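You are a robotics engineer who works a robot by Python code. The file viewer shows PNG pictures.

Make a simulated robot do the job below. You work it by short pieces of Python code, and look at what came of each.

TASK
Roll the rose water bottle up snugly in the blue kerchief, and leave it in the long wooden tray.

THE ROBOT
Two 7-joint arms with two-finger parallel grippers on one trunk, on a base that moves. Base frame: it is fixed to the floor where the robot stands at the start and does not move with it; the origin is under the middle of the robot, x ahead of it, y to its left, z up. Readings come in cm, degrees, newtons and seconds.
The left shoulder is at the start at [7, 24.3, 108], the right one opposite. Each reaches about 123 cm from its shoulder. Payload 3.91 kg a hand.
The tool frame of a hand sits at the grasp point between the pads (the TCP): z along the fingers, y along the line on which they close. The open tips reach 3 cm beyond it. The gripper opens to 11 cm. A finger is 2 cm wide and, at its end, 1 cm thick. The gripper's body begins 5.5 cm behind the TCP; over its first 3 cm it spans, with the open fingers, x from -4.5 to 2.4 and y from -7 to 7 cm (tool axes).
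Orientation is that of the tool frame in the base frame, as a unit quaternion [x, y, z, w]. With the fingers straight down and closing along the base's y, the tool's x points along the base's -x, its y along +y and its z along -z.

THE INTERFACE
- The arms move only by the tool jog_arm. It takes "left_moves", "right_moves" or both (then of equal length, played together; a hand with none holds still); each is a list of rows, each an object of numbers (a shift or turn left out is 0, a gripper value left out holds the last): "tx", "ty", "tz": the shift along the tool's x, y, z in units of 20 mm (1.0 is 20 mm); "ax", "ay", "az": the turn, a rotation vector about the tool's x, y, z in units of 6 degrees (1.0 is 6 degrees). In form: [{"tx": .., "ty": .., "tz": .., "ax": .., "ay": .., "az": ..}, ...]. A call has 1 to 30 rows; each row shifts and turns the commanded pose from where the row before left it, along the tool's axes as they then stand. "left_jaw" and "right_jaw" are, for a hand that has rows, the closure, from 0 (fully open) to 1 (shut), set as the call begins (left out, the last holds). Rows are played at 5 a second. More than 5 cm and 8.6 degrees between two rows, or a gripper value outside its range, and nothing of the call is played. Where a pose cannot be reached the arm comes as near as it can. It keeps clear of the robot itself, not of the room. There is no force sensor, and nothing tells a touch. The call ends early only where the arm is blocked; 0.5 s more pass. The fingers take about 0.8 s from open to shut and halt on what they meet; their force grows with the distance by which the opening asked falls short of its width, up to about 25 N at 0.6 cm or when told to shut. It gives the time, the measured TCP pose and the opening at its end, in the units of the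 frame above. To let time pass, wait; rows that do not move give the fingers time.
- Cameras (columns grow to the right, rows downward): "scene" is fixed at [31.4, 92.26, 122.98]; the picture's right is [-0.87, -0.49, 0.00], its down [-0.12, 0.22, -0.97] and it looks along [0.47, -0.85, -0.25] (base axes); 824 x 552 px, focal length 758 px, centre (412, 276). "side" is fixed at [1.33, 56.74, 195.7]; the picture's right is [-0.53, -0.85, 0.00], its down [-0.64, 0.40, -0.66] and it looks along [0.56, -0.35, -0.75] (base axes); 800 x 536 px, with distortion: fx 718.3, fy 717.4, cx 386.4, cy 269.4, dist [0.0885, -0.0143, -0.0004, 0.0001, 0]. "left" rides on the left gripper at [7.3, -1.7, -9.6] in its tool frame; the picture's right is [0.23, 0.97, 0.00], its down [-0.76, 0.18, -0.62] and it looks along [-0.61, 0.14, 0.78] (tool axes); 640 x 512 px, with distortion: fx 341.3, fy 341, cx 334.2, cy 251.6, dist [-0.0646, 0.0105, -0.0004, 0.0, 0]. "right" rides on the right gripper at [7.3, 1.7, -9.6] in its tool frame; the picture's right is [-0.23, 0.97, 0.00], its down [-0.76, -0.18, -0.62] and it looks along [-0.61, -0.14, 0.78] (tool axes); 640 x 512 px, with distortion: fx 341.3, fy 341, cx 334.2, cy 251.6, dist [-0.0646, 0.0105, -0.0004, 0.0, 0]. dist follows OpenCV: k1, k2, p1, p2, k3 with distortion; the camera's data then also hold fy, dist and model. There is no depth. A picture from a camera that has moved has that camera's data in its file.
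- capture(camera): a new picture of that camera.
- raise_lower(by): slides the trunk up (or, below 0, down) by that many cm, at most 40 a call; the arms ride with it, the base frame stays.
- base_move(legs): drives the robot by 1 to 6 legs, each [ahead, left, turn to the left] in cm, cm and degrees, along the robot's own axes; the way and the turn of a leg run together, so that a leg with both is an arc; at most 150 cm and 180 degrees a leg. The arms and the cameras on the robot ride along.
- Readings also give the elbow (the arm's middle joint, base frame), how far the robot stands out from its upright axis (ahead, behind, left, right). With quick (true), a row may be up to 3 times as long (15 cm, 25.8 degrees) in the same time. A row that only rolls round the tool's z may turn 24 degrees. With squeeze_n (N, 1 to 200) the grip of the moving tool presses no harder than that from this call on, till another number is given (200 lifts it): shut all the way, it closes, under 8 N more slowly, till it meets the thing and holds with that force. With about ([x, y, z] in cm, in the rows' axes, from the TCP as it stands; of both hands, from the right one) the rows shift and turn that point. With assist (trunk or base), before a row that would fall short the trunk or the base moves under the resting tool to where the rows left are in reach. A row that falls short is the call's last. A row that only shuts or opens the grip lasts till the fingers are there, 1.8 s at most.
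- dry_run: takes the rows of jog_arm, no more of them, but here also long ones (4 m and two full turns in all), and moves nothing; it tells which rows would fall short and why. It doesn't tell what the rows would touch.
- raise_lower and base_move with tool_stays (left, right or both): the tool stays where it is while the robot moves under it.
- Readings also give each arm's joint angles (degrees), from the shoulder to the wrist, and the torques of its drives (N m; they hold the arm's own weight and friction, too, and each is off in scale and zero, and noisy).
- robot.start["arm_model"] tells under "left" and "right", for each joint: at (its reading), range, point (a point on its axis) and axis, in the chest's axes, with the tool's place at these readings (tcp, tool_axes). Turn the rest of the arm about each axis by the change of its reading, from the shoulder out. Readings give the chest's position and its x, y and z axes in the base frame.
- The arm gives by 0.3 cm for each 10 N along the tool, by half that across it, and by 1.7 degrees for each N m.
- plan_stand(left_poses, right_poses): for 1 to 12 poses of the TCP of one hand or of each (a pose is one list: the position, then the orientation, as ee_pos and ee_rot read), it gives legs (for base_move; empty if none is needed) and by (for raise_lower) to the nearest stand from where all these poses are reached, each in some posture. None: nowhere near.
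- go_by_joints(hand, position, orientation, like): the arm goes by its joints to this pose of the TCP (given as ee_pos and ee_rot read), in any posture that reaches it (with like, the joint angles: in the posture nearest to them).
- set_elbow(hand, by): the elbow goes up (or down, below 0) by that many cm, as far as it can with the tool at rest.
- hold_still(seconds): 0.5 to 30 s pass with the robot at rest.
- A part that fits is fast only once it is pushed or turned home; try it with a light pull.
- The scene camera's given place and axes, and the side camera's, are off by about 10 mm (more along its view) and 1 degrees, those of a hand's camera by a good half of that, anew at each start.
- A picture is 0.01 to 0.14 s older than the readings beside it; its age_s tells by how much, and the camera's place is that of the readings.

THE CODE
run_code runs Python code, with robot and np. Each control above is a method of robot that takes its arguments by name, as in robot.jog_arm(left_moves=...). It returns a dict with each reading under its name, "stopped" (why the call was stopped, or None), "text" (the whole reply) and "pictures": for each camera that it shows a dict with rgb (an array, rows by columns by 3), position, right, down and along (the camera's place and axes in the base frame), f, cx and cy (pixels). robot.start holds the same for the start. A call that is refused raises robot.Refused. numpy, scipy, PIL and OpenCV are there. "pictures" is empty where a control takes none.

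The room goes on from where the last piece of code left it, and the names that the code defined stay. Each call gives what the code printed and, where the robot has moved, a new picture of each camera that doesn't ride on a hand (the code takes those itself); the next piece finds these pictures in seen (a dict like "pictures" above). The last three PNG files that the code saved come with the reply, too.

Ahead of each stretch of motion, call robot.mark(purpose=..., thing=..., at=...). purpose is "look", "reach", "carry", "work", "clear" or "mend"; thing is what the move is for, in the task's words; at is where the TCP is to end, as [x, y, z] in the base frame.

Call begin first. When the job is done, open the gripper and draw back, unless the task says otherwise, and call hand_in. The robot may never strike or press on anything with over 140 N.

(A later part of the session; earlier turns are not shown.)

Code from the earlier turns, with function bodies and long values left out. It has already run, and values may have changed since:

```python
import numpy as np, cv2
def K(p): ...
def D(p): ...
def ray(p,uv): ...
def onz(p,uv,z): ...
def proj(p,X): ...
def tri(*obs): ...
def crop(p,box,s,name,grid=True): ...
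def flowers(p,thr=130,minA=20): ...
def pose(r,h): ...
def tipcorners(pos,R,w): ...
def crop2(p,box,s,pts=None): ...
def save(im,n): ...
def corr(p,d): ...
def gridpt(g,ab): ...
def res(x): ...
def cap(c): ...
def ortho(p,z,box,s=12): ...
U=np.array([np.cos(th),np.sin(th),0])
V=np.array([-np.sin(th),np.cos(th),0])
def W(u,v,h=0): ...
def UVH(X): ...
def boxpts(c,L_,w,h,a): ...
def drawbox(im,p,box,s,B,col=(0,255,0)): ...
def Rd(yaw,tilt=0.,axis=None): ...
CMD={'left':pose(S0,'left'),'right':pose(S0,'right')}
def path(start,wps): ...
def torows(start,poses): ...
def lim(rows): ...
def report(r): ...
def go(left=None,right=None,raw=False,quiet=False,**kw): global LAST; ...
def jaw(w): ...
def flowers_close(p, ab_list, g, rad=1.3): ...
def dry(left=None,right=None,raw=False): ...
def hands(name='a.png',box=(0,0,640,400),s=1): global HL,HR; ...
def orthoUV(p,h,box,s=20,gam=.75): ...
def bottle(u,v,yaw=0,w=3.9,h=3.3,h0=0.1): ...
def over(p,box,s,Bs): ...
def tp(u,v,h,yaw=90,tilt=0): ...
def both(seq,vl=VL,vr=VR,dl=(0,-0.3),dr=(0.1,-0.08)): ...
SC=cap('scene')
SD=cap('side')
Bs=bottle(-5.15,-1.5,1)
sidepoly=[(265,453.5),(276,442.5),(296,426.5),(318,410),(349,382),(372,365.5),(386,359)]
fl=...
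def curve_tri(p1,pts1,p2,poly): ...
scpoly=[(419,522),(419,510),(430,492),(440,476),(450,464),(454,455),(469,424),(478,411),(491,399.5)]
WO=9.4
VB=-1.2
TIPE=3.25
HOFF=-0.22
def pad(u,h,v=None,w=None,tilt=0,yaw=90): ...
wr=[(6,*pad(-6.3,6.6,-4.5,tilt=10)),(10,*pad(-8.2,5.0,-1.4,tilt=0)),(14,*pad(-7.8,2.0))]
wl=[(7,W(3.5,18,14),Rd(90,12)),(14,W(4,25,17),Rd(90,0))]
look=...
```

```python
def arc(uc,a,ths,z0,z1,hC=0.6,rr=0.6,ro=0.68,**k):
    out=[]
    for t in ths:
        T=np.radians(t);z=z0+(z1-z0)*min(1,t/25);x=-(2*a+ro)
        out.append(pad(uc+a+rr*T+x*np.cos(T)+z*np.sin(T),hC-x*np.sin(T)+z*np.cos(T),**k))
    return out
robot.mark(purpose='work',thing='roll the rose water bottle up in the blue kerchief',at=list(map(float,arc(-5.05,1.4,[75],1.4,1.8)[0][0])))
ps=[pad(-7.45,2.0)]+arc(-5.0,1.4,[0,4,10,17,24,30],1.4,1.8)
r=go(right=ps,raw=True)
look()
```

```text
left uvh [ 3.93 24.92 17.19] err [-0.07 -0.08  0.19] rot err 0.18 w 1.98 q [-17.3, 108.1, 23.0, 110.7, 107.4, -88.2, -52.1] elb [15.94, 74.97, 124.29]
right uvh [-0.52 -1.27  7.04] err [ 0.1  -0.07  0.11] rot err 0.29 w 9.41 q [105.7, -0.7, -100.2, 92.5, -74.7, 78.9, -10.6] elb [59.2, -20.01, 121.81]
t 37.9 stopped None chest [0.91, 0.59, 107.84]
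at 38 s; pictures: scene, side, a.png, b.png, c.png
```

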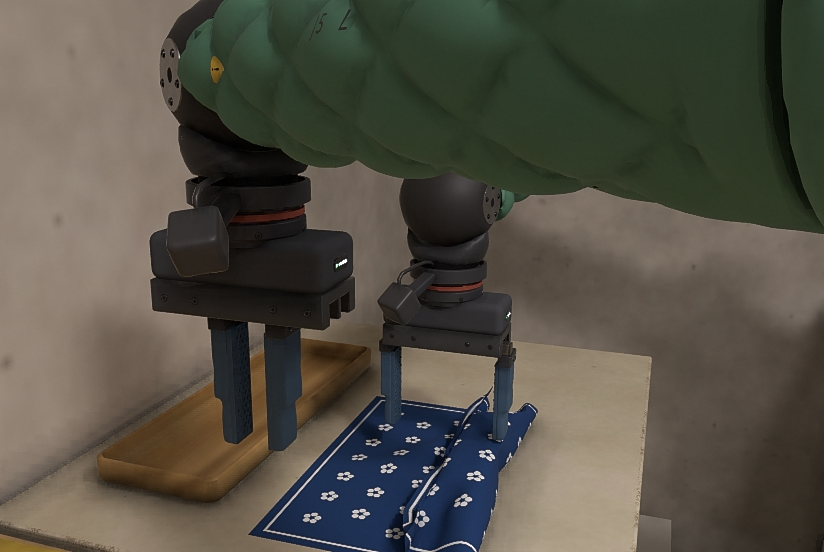

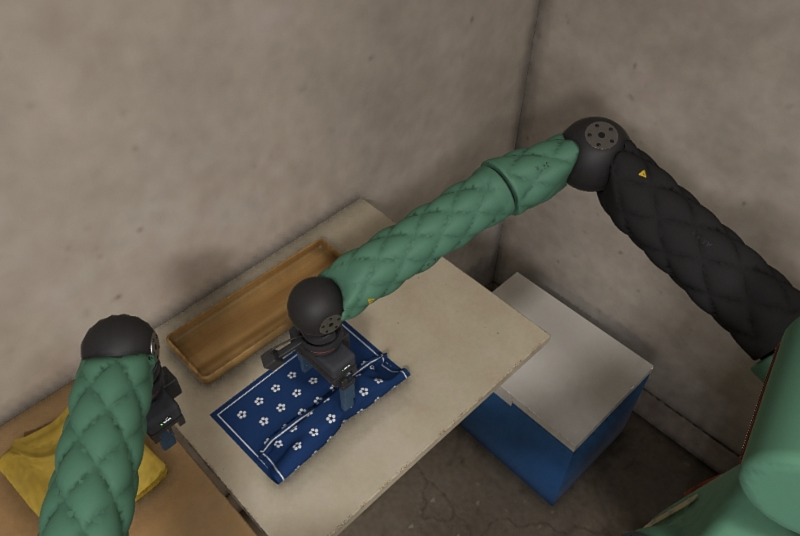

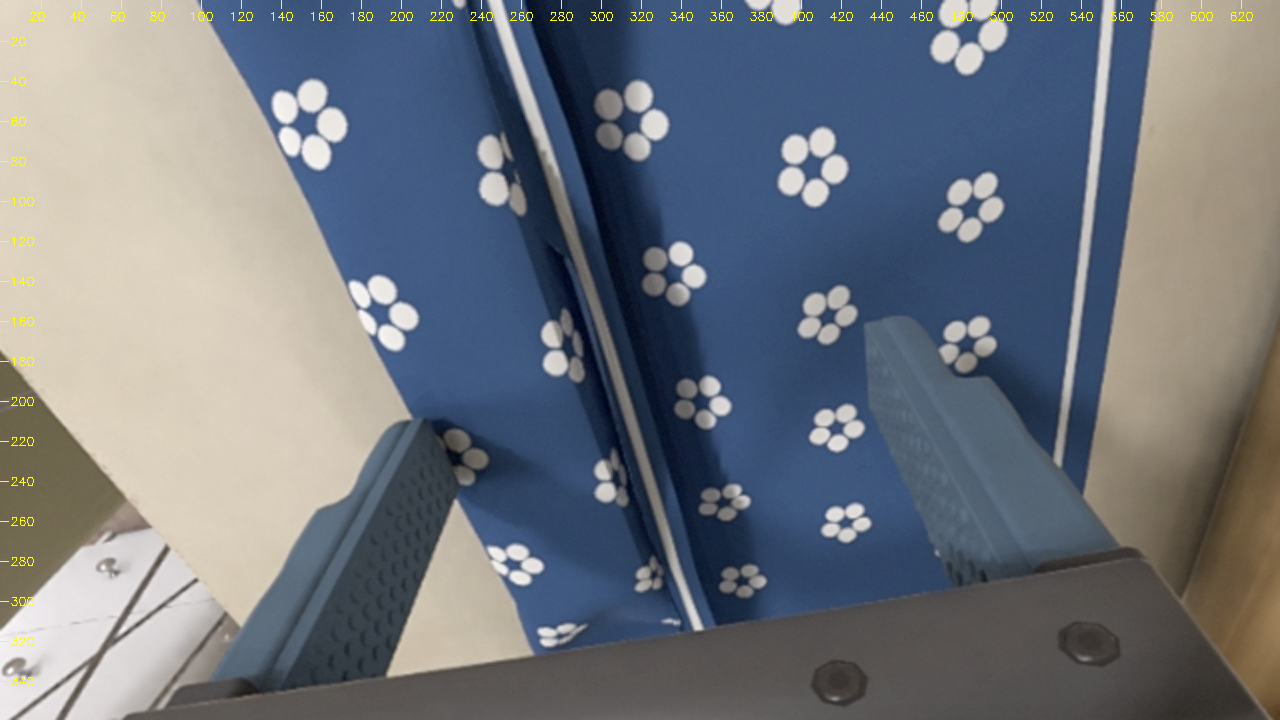

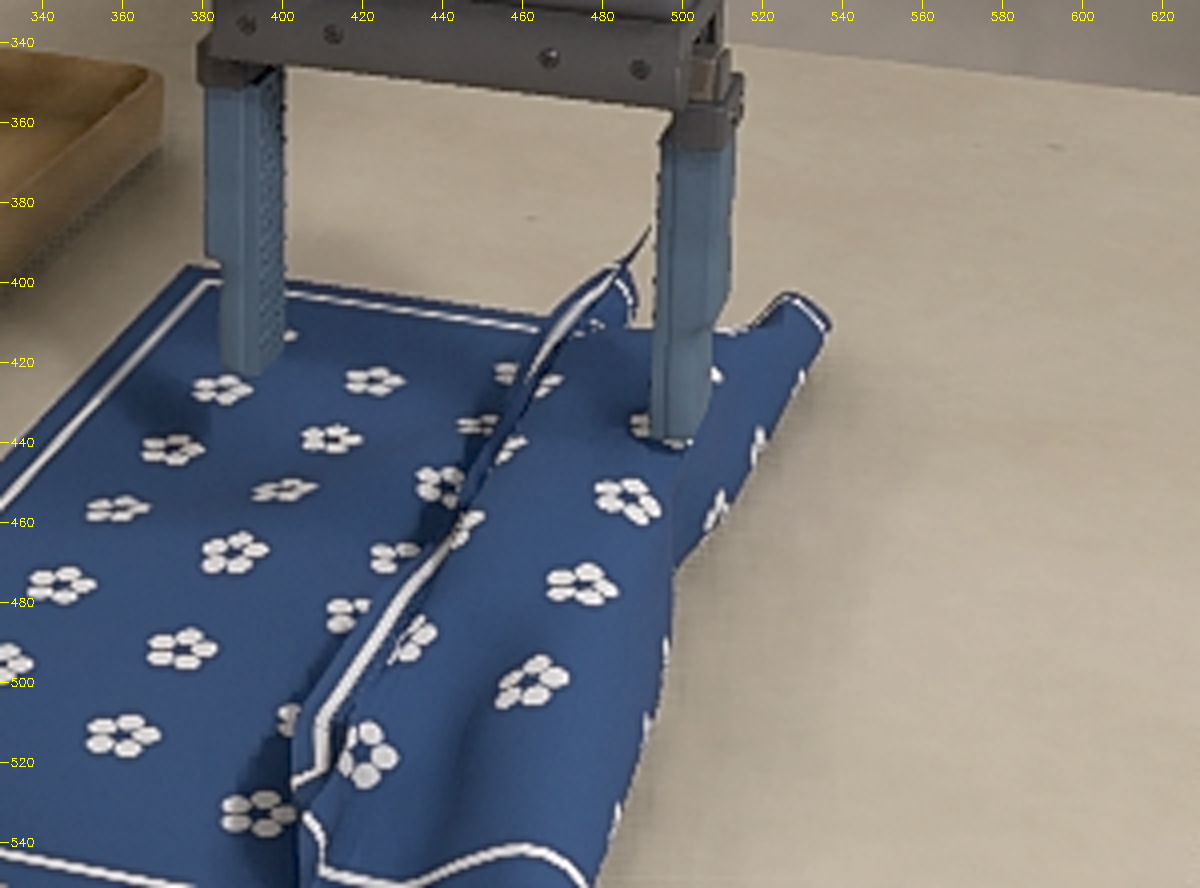

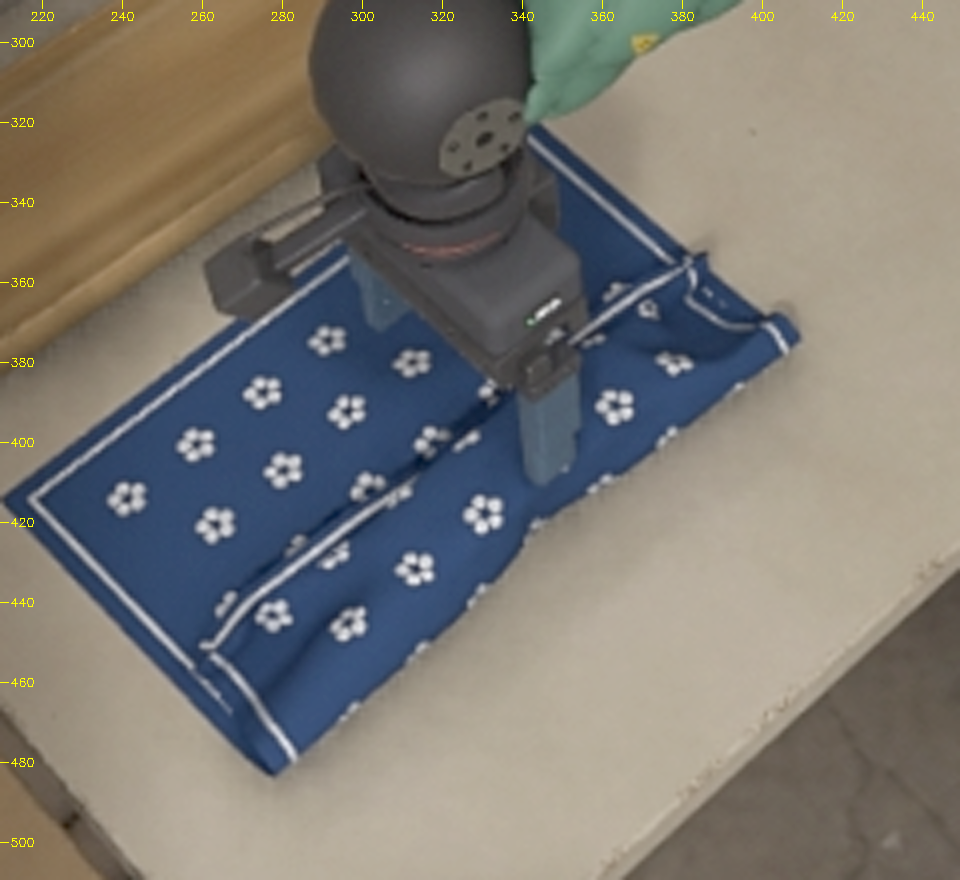

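```python
fl=[[(SC,(486.5,454.5)),(SD,(330.3,418)),(HR,(191,156))],[(SC,(475,475.5)),(SD,(313,431.5)),(HR,(154,62))],[(SC,(463,499)),(SD,(296.5,445))],[(SD,(363,391)),(HR,(257,281))],
[(SC,(446,462)),(SD,(309,413)),(HR,(250,88))],[(SC,(456,442)),(SD,(326,399)),(HR,(281,174))],[(SC,(466,425)),(HR,(305,239))],
[(SC,(412.5,524)),(SD,(261,451))],[(SC,(421,518)),(SD,(277.5,443))]]
for o in fl:
    X,e=tri(*o);print(UVH(X),e)
for uv in [(315,59),(336,136),(351,200),(362,250),(371,290),(405,82),(413,156),(417,213)]: print(UVH(onz(HR,uv,86.8)))
save(crop2(SC,(420,400,560,552),7),'a.png')
save(crop2(HL,(0,0,640,400),2),'b.png')
```

```text
[-5.54  1.81  3.52] [0.03, 0.03, 0.02]
[-5.35  5.37  3.26] [0.05, 0.03, 0.02]
[-5.2   8.73  2.89] [0.04, 0.04]
[-5.42 -5.56  3.45] [0.01, 0.01]
[-2.26  3.64  3.15] [0.08, 0.07, 0.01]
[-2.21 -0.01  3.32] [0.04, 0.05, 0.07]
[-2.2  -3.52  3.43] [0.11, 0.11]
[-2.29 13.47  2.91] [0.21, 0.21]
[-2.12 10.35  1.47] [0.07, 0.07]
[ 0.11  3.6  -0.07]
[ 0.23 -0.02 -0.07]
[ 0.23 -3.79 -0.07]
[ 0.19 -7.46 -0.07]
[  0.17 -11.07  -0.07]
[ 3.9   1.75 -0.07]
[ 3.9  -1.94 -0.07]
[ 3.81 -5.49 -0.07]
at 38 s; pictures: a.png, b.png
```

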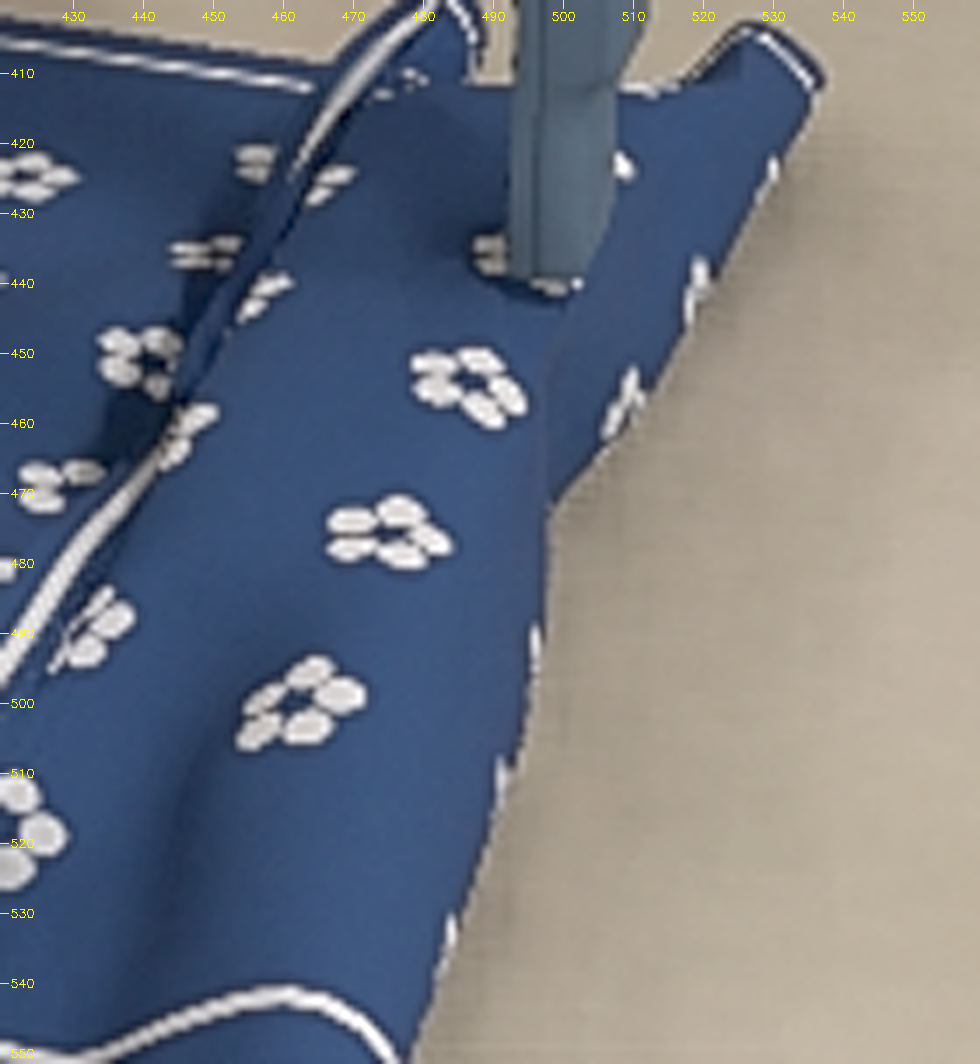

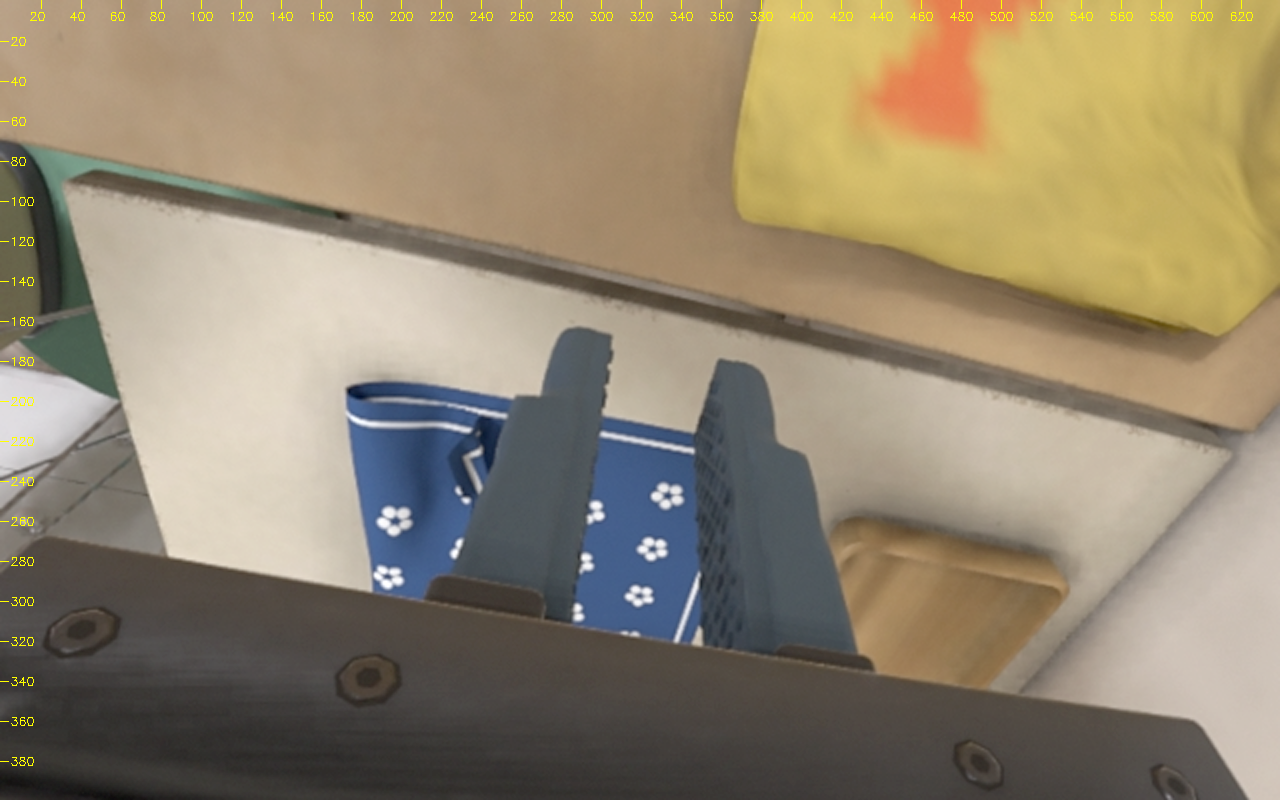

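```python
def rot2(p,t):
    T=np.radians(t);return np.array([p[0]*np.cos(T)+p[1]*np.sin(T),-p[0]*np.sin(T)+p[1]*np.cos(T)])
def sdf_box(pts,c,t,a,b,r):
    q=np.array([rot2(p-c,-t) for p in pts]);d=np.abs(q)-[a,b]
    return np.linalg.norm(np.maximum(d,0),axis=1)+np.minimum(d.max(1),0)-r
def plan_tip(uc,a,b,hC,zg,wc,t1,back,n1,dw=0.6,t2=76,ro=0.68):
    """returns grasp, turn and finish sequences as (rear pad tip edge u, h, gripper tilt, opening, bottle angle, bottle centre)"""
    def C(t): return np.array([uc+a+0.6*np.radians(t)-back*min(1,t/t1),hC])
    def cen(t): return C(t)+rot2(np.array([-a,b]),t)
    def edge(t,w): return cen(t)+rot2(np.array([-w/2,zg-b]),t)
    ease=lambda s:s*s*(3-2*s)*.5+s*.5
    turn=[(*edge(t,wc),t,wc,t,cen(t)) for t in [t1*ease(i/n1) for i in range(n1+1)]]
    fin=[]
    k=t1/47
    for gt,t in [(46*k,t1),(39*k,t1),(31*k,t1),(23*k,t1+1),(15*k,t1+(t2-t1)*.25),(8*k,t1+(t2-t1)*.55),(3*k,t1+(t2-t1)*.8),(0,t2)]:
        e=cen(t)+rot2(np.array([-a-ro,zg-b]),t)
        fin.append((*e,gt,wc+dw,t,cen(t)))
    return turn,fin
def check(seq,a,b):
    for u,h,gt,w,t,c in seq:
        e=np.array([u,h]);ff=np.array([e+rot2(np.array([w+x,z]),gt) for x,z in [(0,0),(0,.5),(0,1),(0,1.5),(0,2),(.5,0),(1,0)]])
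        body=e+rot2(np.array([w/2+5.6,8.7]),gt)
        print('tilt %.0f bottle %.0f  edge %.2f %.2f | front finger gap %.2f, lowest %.2f | body corner'%(gt,t,u,h,sdf_box(ff,c,t,a,b,.55).min(),ff[:,1].min()),body)
turn,fin=plan_tip(-4.2,1.4,1.1,0.65,1.5,4.1,47,1.1,8)
check(turn,1.4,1.1);print();check(fin,1.4,1.1)
```

```text
tilt 0 bottle 0  edge -6.25 2.15 | front finger gap 0.10, lowest 2.15 | body corner [ 1.4  10.85]
tilt 4 bottle 4  edge -6.19 2.38 | front finger gap 0.10, lowest 2.03 | body corner [ 2.04 10.54]
tilt 10 bottle 10  edge -6.08 2.70 | front finger gap 0.10, lowest 1.86 | body corner [ 2.91 10.01]
tilt 16 bottle 16  edge -5.90 3.06 | front finger gap 0.10, lowest 1.63 | body corner [3.88 9.27]
tilt 24 bottle 24  edge -5.67 3.40 | front finger gap 0.10, lowest 1.37 | body corner [4.81 8.33]
tilt 31 bottle 31  edge -5.40 3.70 | front finger gap 0.10, lowest 1.10 | body corner [5.63 7.27]
tilt 37 bottle 37  edge -5.11 3.94 | front finger gap 0.10, lowest 0.84 | body corner [6.25 6.19]
tilt 43 bottle 43  edge -4.85 4.10 | front finger gap 0.10, lowest 0.62 | body corner [6.68 5.24]
tilt 47 bottle 47  edge -4.66 4.20 | front finger gap 0.10, lowest 0.47 | body corner [6.92 4.53]

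tilt 46 bottle 47  edge -4.68 4.22 | front finger gap 0.66, lowest 0.12 | body corner [7.1  4.54]
tilt 39 bottle 47  edge -4.68 4.22 | front finger gap 0.62, lowest 0.63 | body corner [6.97 5.98]
tilt 31 bottle 47  edge -4.68 4.22 | front finger gap 0.65, lowest 1.28 | body corner [6.61 7.58]
tilt 23 bottle 48  edge -4.61 4.24 | front finger gap 0.95, lowest 2.01 | body corner [6.11 9.14]
tilt 15 bottle 54  edge -4.15 4.35 | front finger gap 1.73, lowest 2.88 | body corner [ 5.78 10.7 ]
tilt 8 bottle 63  edge -3.49 4.43 | front finger gap 2.60, lowest 3.64 | body corner [ 5.6  11.94]
tilt 3 bottle 70  edge -2.93 4.43 | front finger gap 3.08, lowest 4.13 | body corner [ 5.46 12.7 ]
tilt 0 bottle 76  edge -2.49 4.39 | front finger gap 3.31, lowest 4.39 | body corner [ 5.46 13.09]
at 38 s; pictures: none, as the robot has not moved
```

```python
def ctr(u,h,v=None,tilt=0):
    """pose with the middle between the two tips at (u,h)"""
    return pad(u,h,v,w=0,tilt=tilt)
HOFF=-0.15
robot.mark(purpose='mend',thing='grip the rose water bottle through the kerchief, after the push slid it',at=list(map(float,ctr(-4.25,2.1)[0])))
r=go(right=[(2,*ctr(-1.6,4.5)),(5,*ctr(-4.2,4.2)),(8,*ctr(-4.25,2.1))],right_jaw=jaw(7.2),quiet=True)
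r=go(right=[(1,*ctr(-4.25,2.1))],right_jaw=1.0,squeeze_n=16)
look()
```

```text
left uvh [ 3.93 24.93 17.19] err [-0.07 -0.07  0.19] rot err 0.18 w 1.98 q [-17.3, 108.1, 23.0, 110.7, 107.4, -88.2, -52.1] elb [15.94, 74.97, 124.29]
right uvh [-4.25 -1.07  5.18] err [-0.08  0.13 -0.02] rot err 0.16 w 3.98 q [105.3, -0.4, -100.8, 97.2, -76.1, 77.4, -6.3] elb [59.43, -20.23, 121.5]
t 41.9 stopped None chest [0.91, 0.59, 107.84]
at 43 s; pictures: scene, side, a.png, b.png, c.png
```

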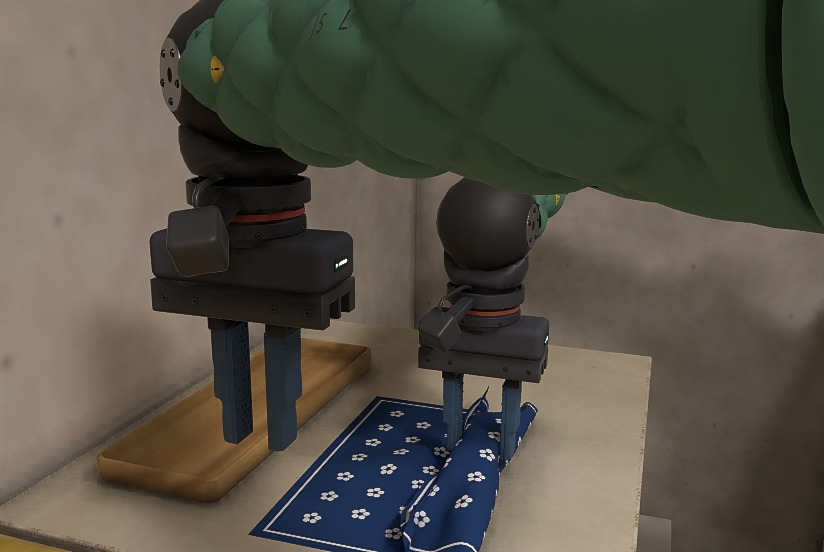

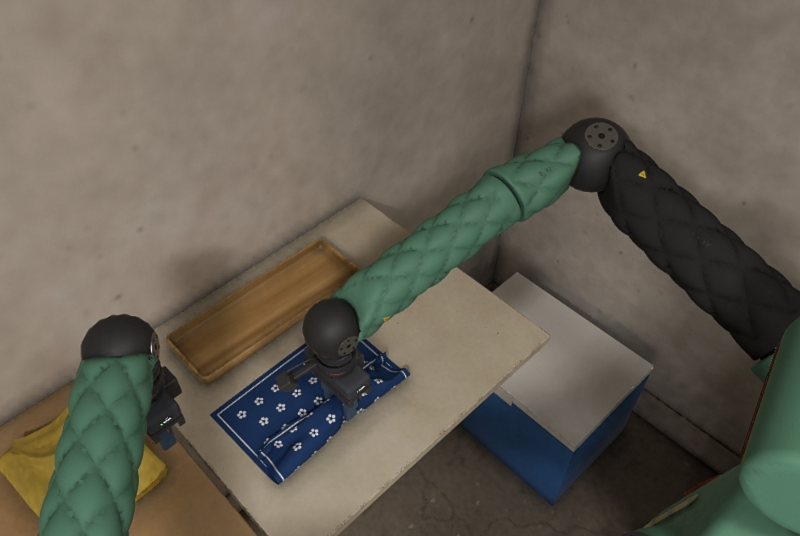

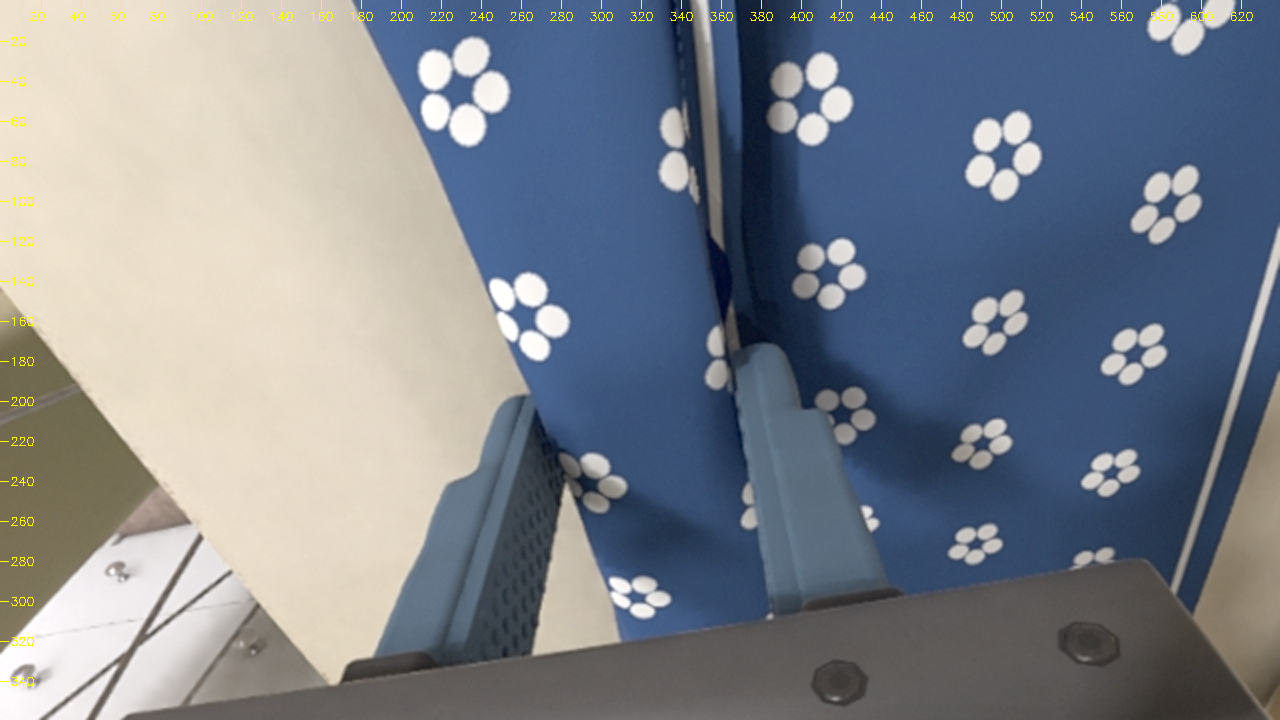

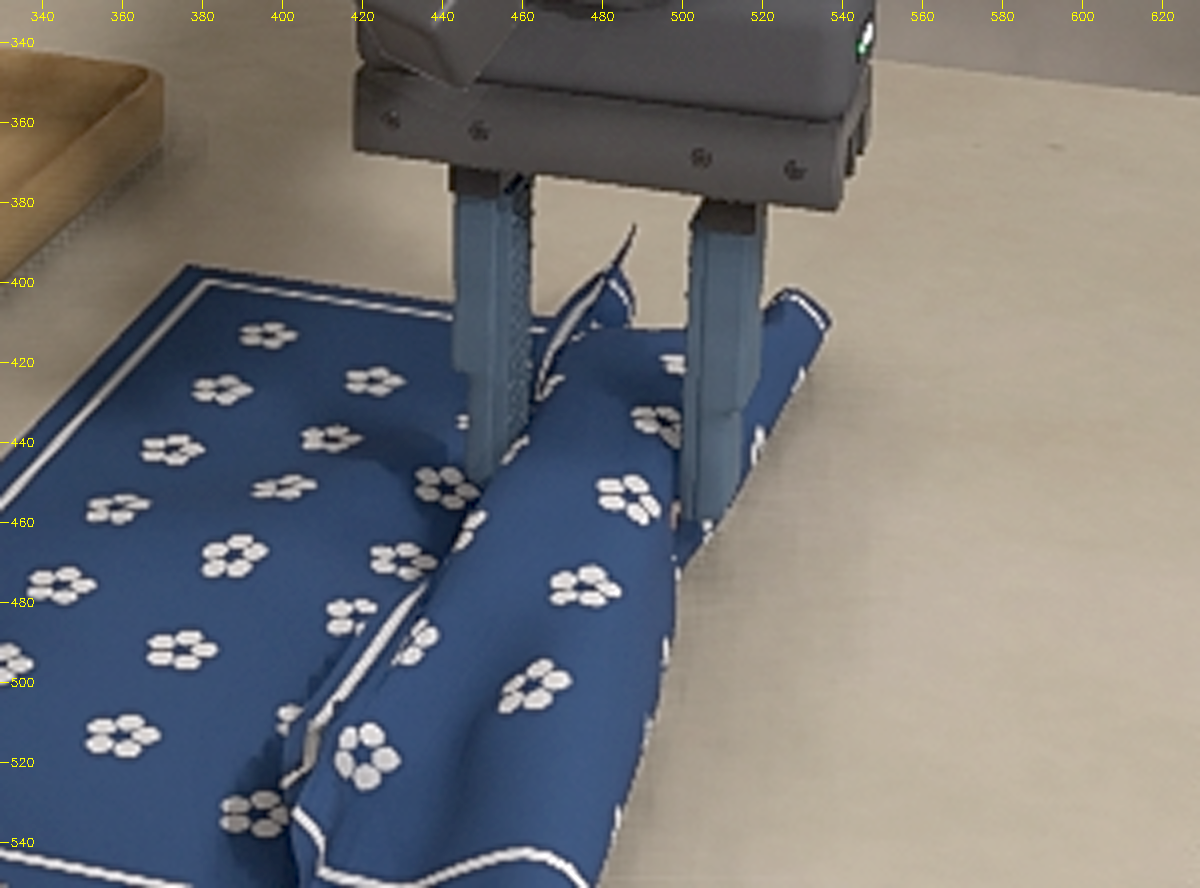

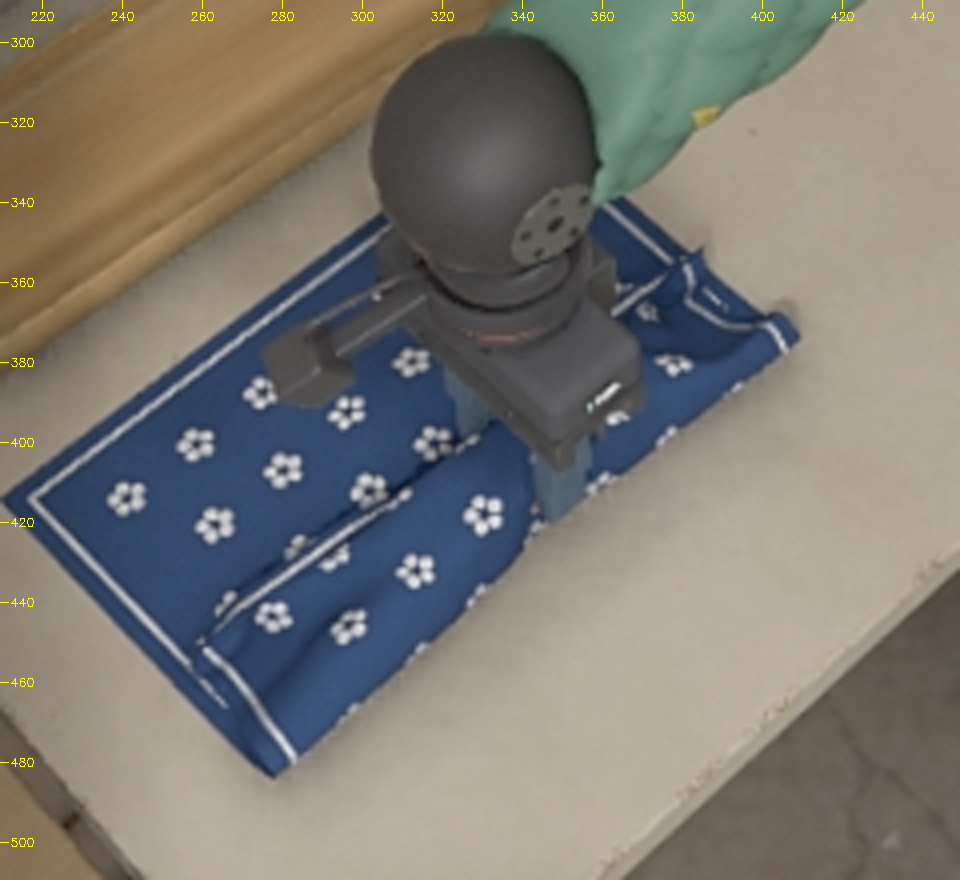

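```python
def seq2poses(seq,w=None): return [pad(u,h,w=ww if w is None else w,tilt=gt) for u,h,gt,ww,t,c in seq]
HOFF=-0.03
turn,fin=plan_tip(-4.25,1.4,1.1,0.65,1.33,4.0,47,1.1,9)
ps=seq2poses(turn);print(UVH(ps[0][0]),UVH(CMD['right'][0]))
robot.mark(purpose='work',thing='roll the rose water bottle up in the blue kerchief',at=list(map(float,ps[-1][0])))
if dry(right=ps[1:],raw=True):
    r=go(right=ps[1:],raw=True)
    look()
```

```text
[-4.17 -1.2   5.2 ] [-4.17 -1.2   5.2 ]
every row is in reach [(np.float64(0.46), np.float64(6.51))]
left uvh [ 3.93 24.91 17.19] err [-0.07 -0.09  0.19] rot err 0.18 w 1.98 q [-17.1, 108.1, 23.0, 110.7, 107.4, -88.3, -52.1] elb [15.37, 75.39, 124.15]
right uvh [-0.99 -1.16  4.88] err [-0.01  0.04  0.11] rot err 0.38 w 3.98 q [92.1, -5.3, -95.4, 71.5, -43.2, 103.7, -21.0] elb [60.49, -15.59, 109.39]
t 45.0 stopped None chest [0.95, 0.6, 107.82]
at 45 s; pictures: scene, side, a.png, b.png, c.png
```

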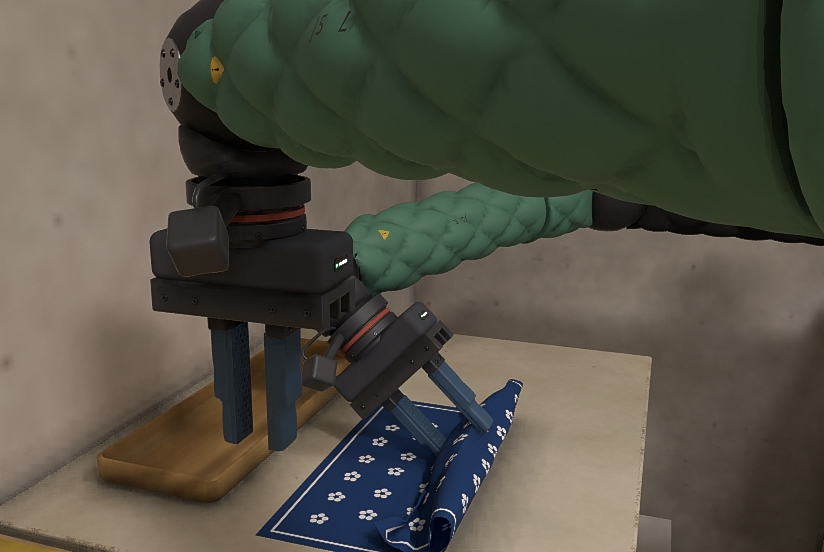

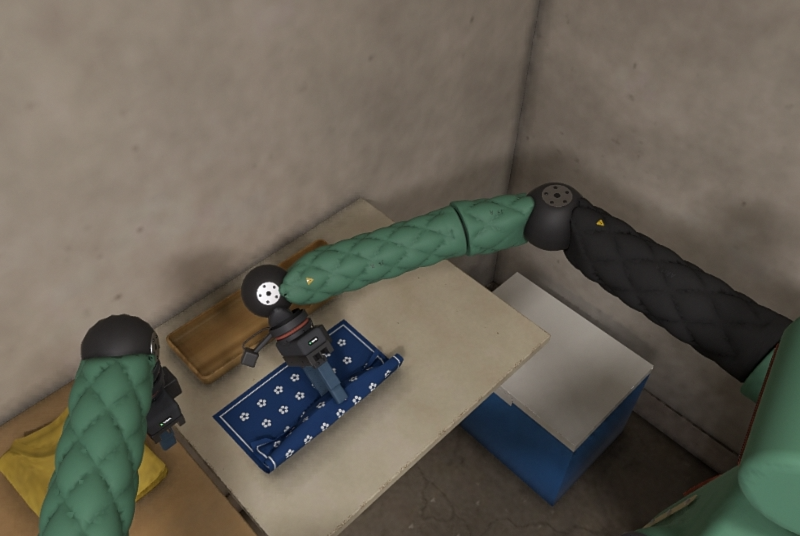

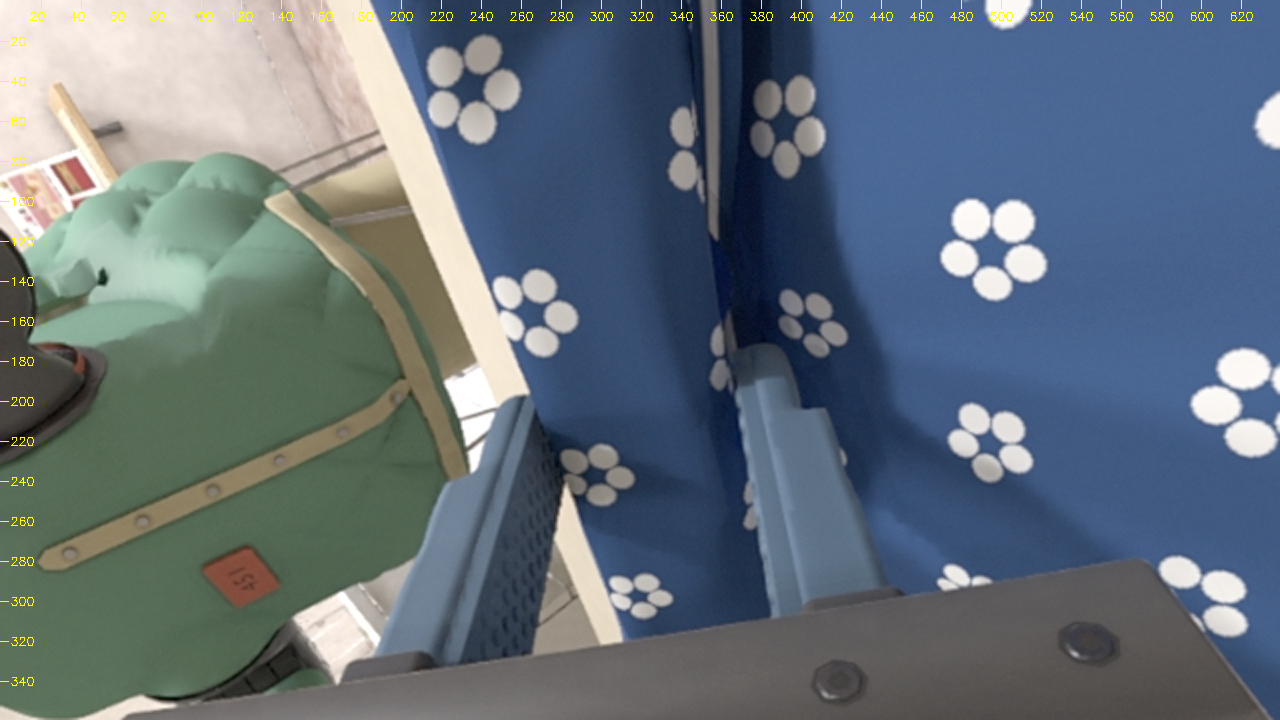

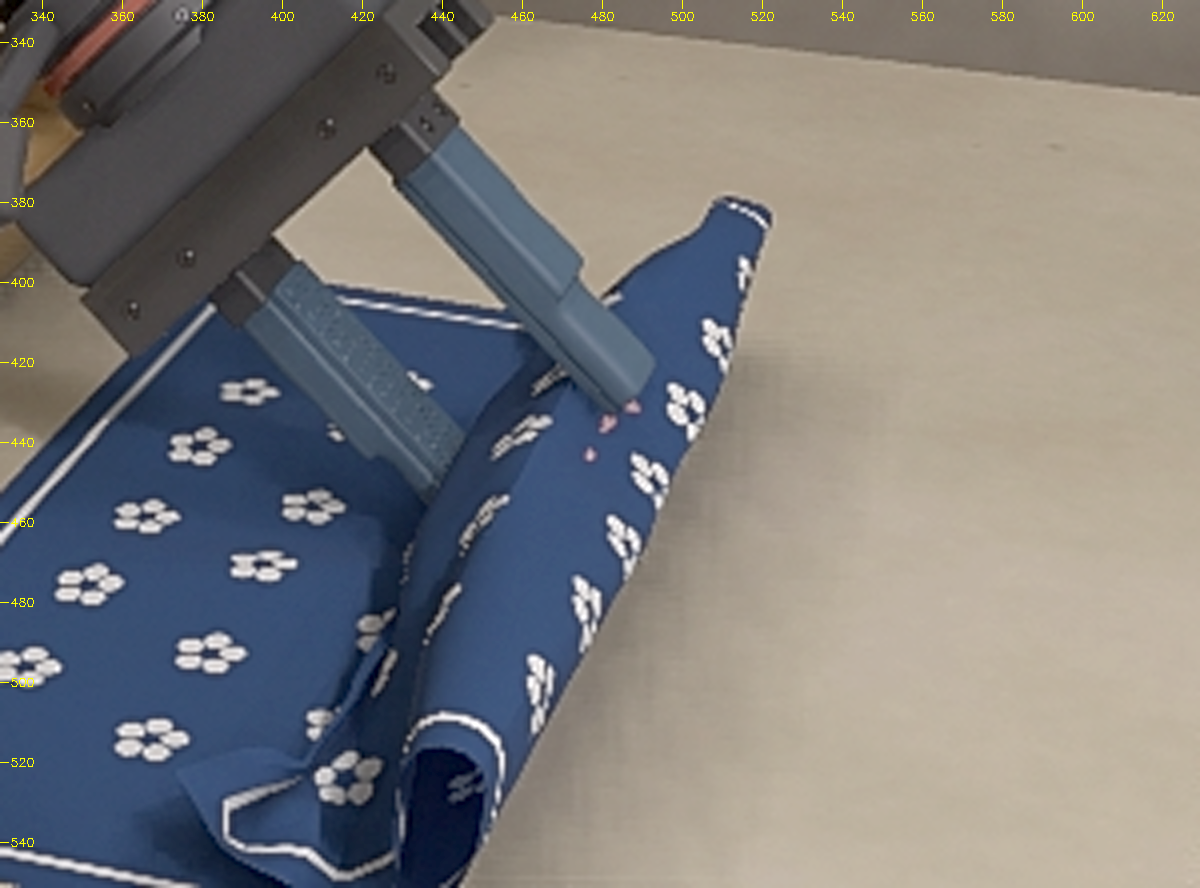

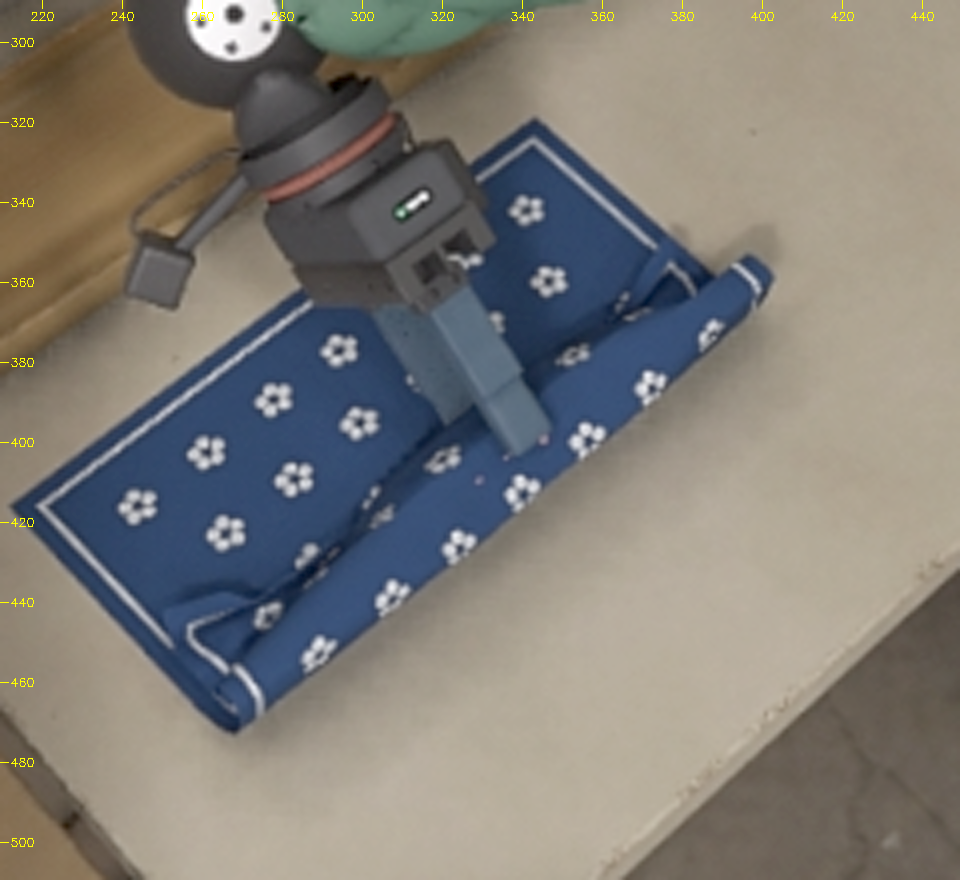

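```python
fin[0]=(fin[0][0],fin[0][1],44.5)+fin[0][3:]
HOFF=-0.1
ps=seq2poses(fin)
u,h=fin[-1][:2]
ps+=[pad(u+0.3,h+0.3,w=4.6),pad(u+0.2,h+0.8,w=4.6)]
if dry(right=ps,raw=True):
    r=go(right=ps,raw=True,right_jaw=jaw(4.65))
    look()
```

```text
every row is in reach [(np.float64(0.59), np.float64(8.0))]
left uvh [ 3.92 24.92 17.2 ] err [-0.08 -0.08  0.2 ] rot err 0.18 w 1.98 q [-17.3, 108.1, 23.0, 110.7, 107.4, -88.2, -52.1] elb [15.71, 75.23, 124.22]
right uvh [-0.16 -1.14  8.48] err [-0.04  0.06  0.18] rot err 0.23 w 4.62 q [106.4, -0.9, -99.5, 91.5, -74.0, 79.8, -11.4] elb [58.94, -20.07, 122.66]
t 48.6 stopped None chest [0.81, 0.53, 107.93]
at 49 s; pictures: scene, side, a.png, b.png, c.png
```

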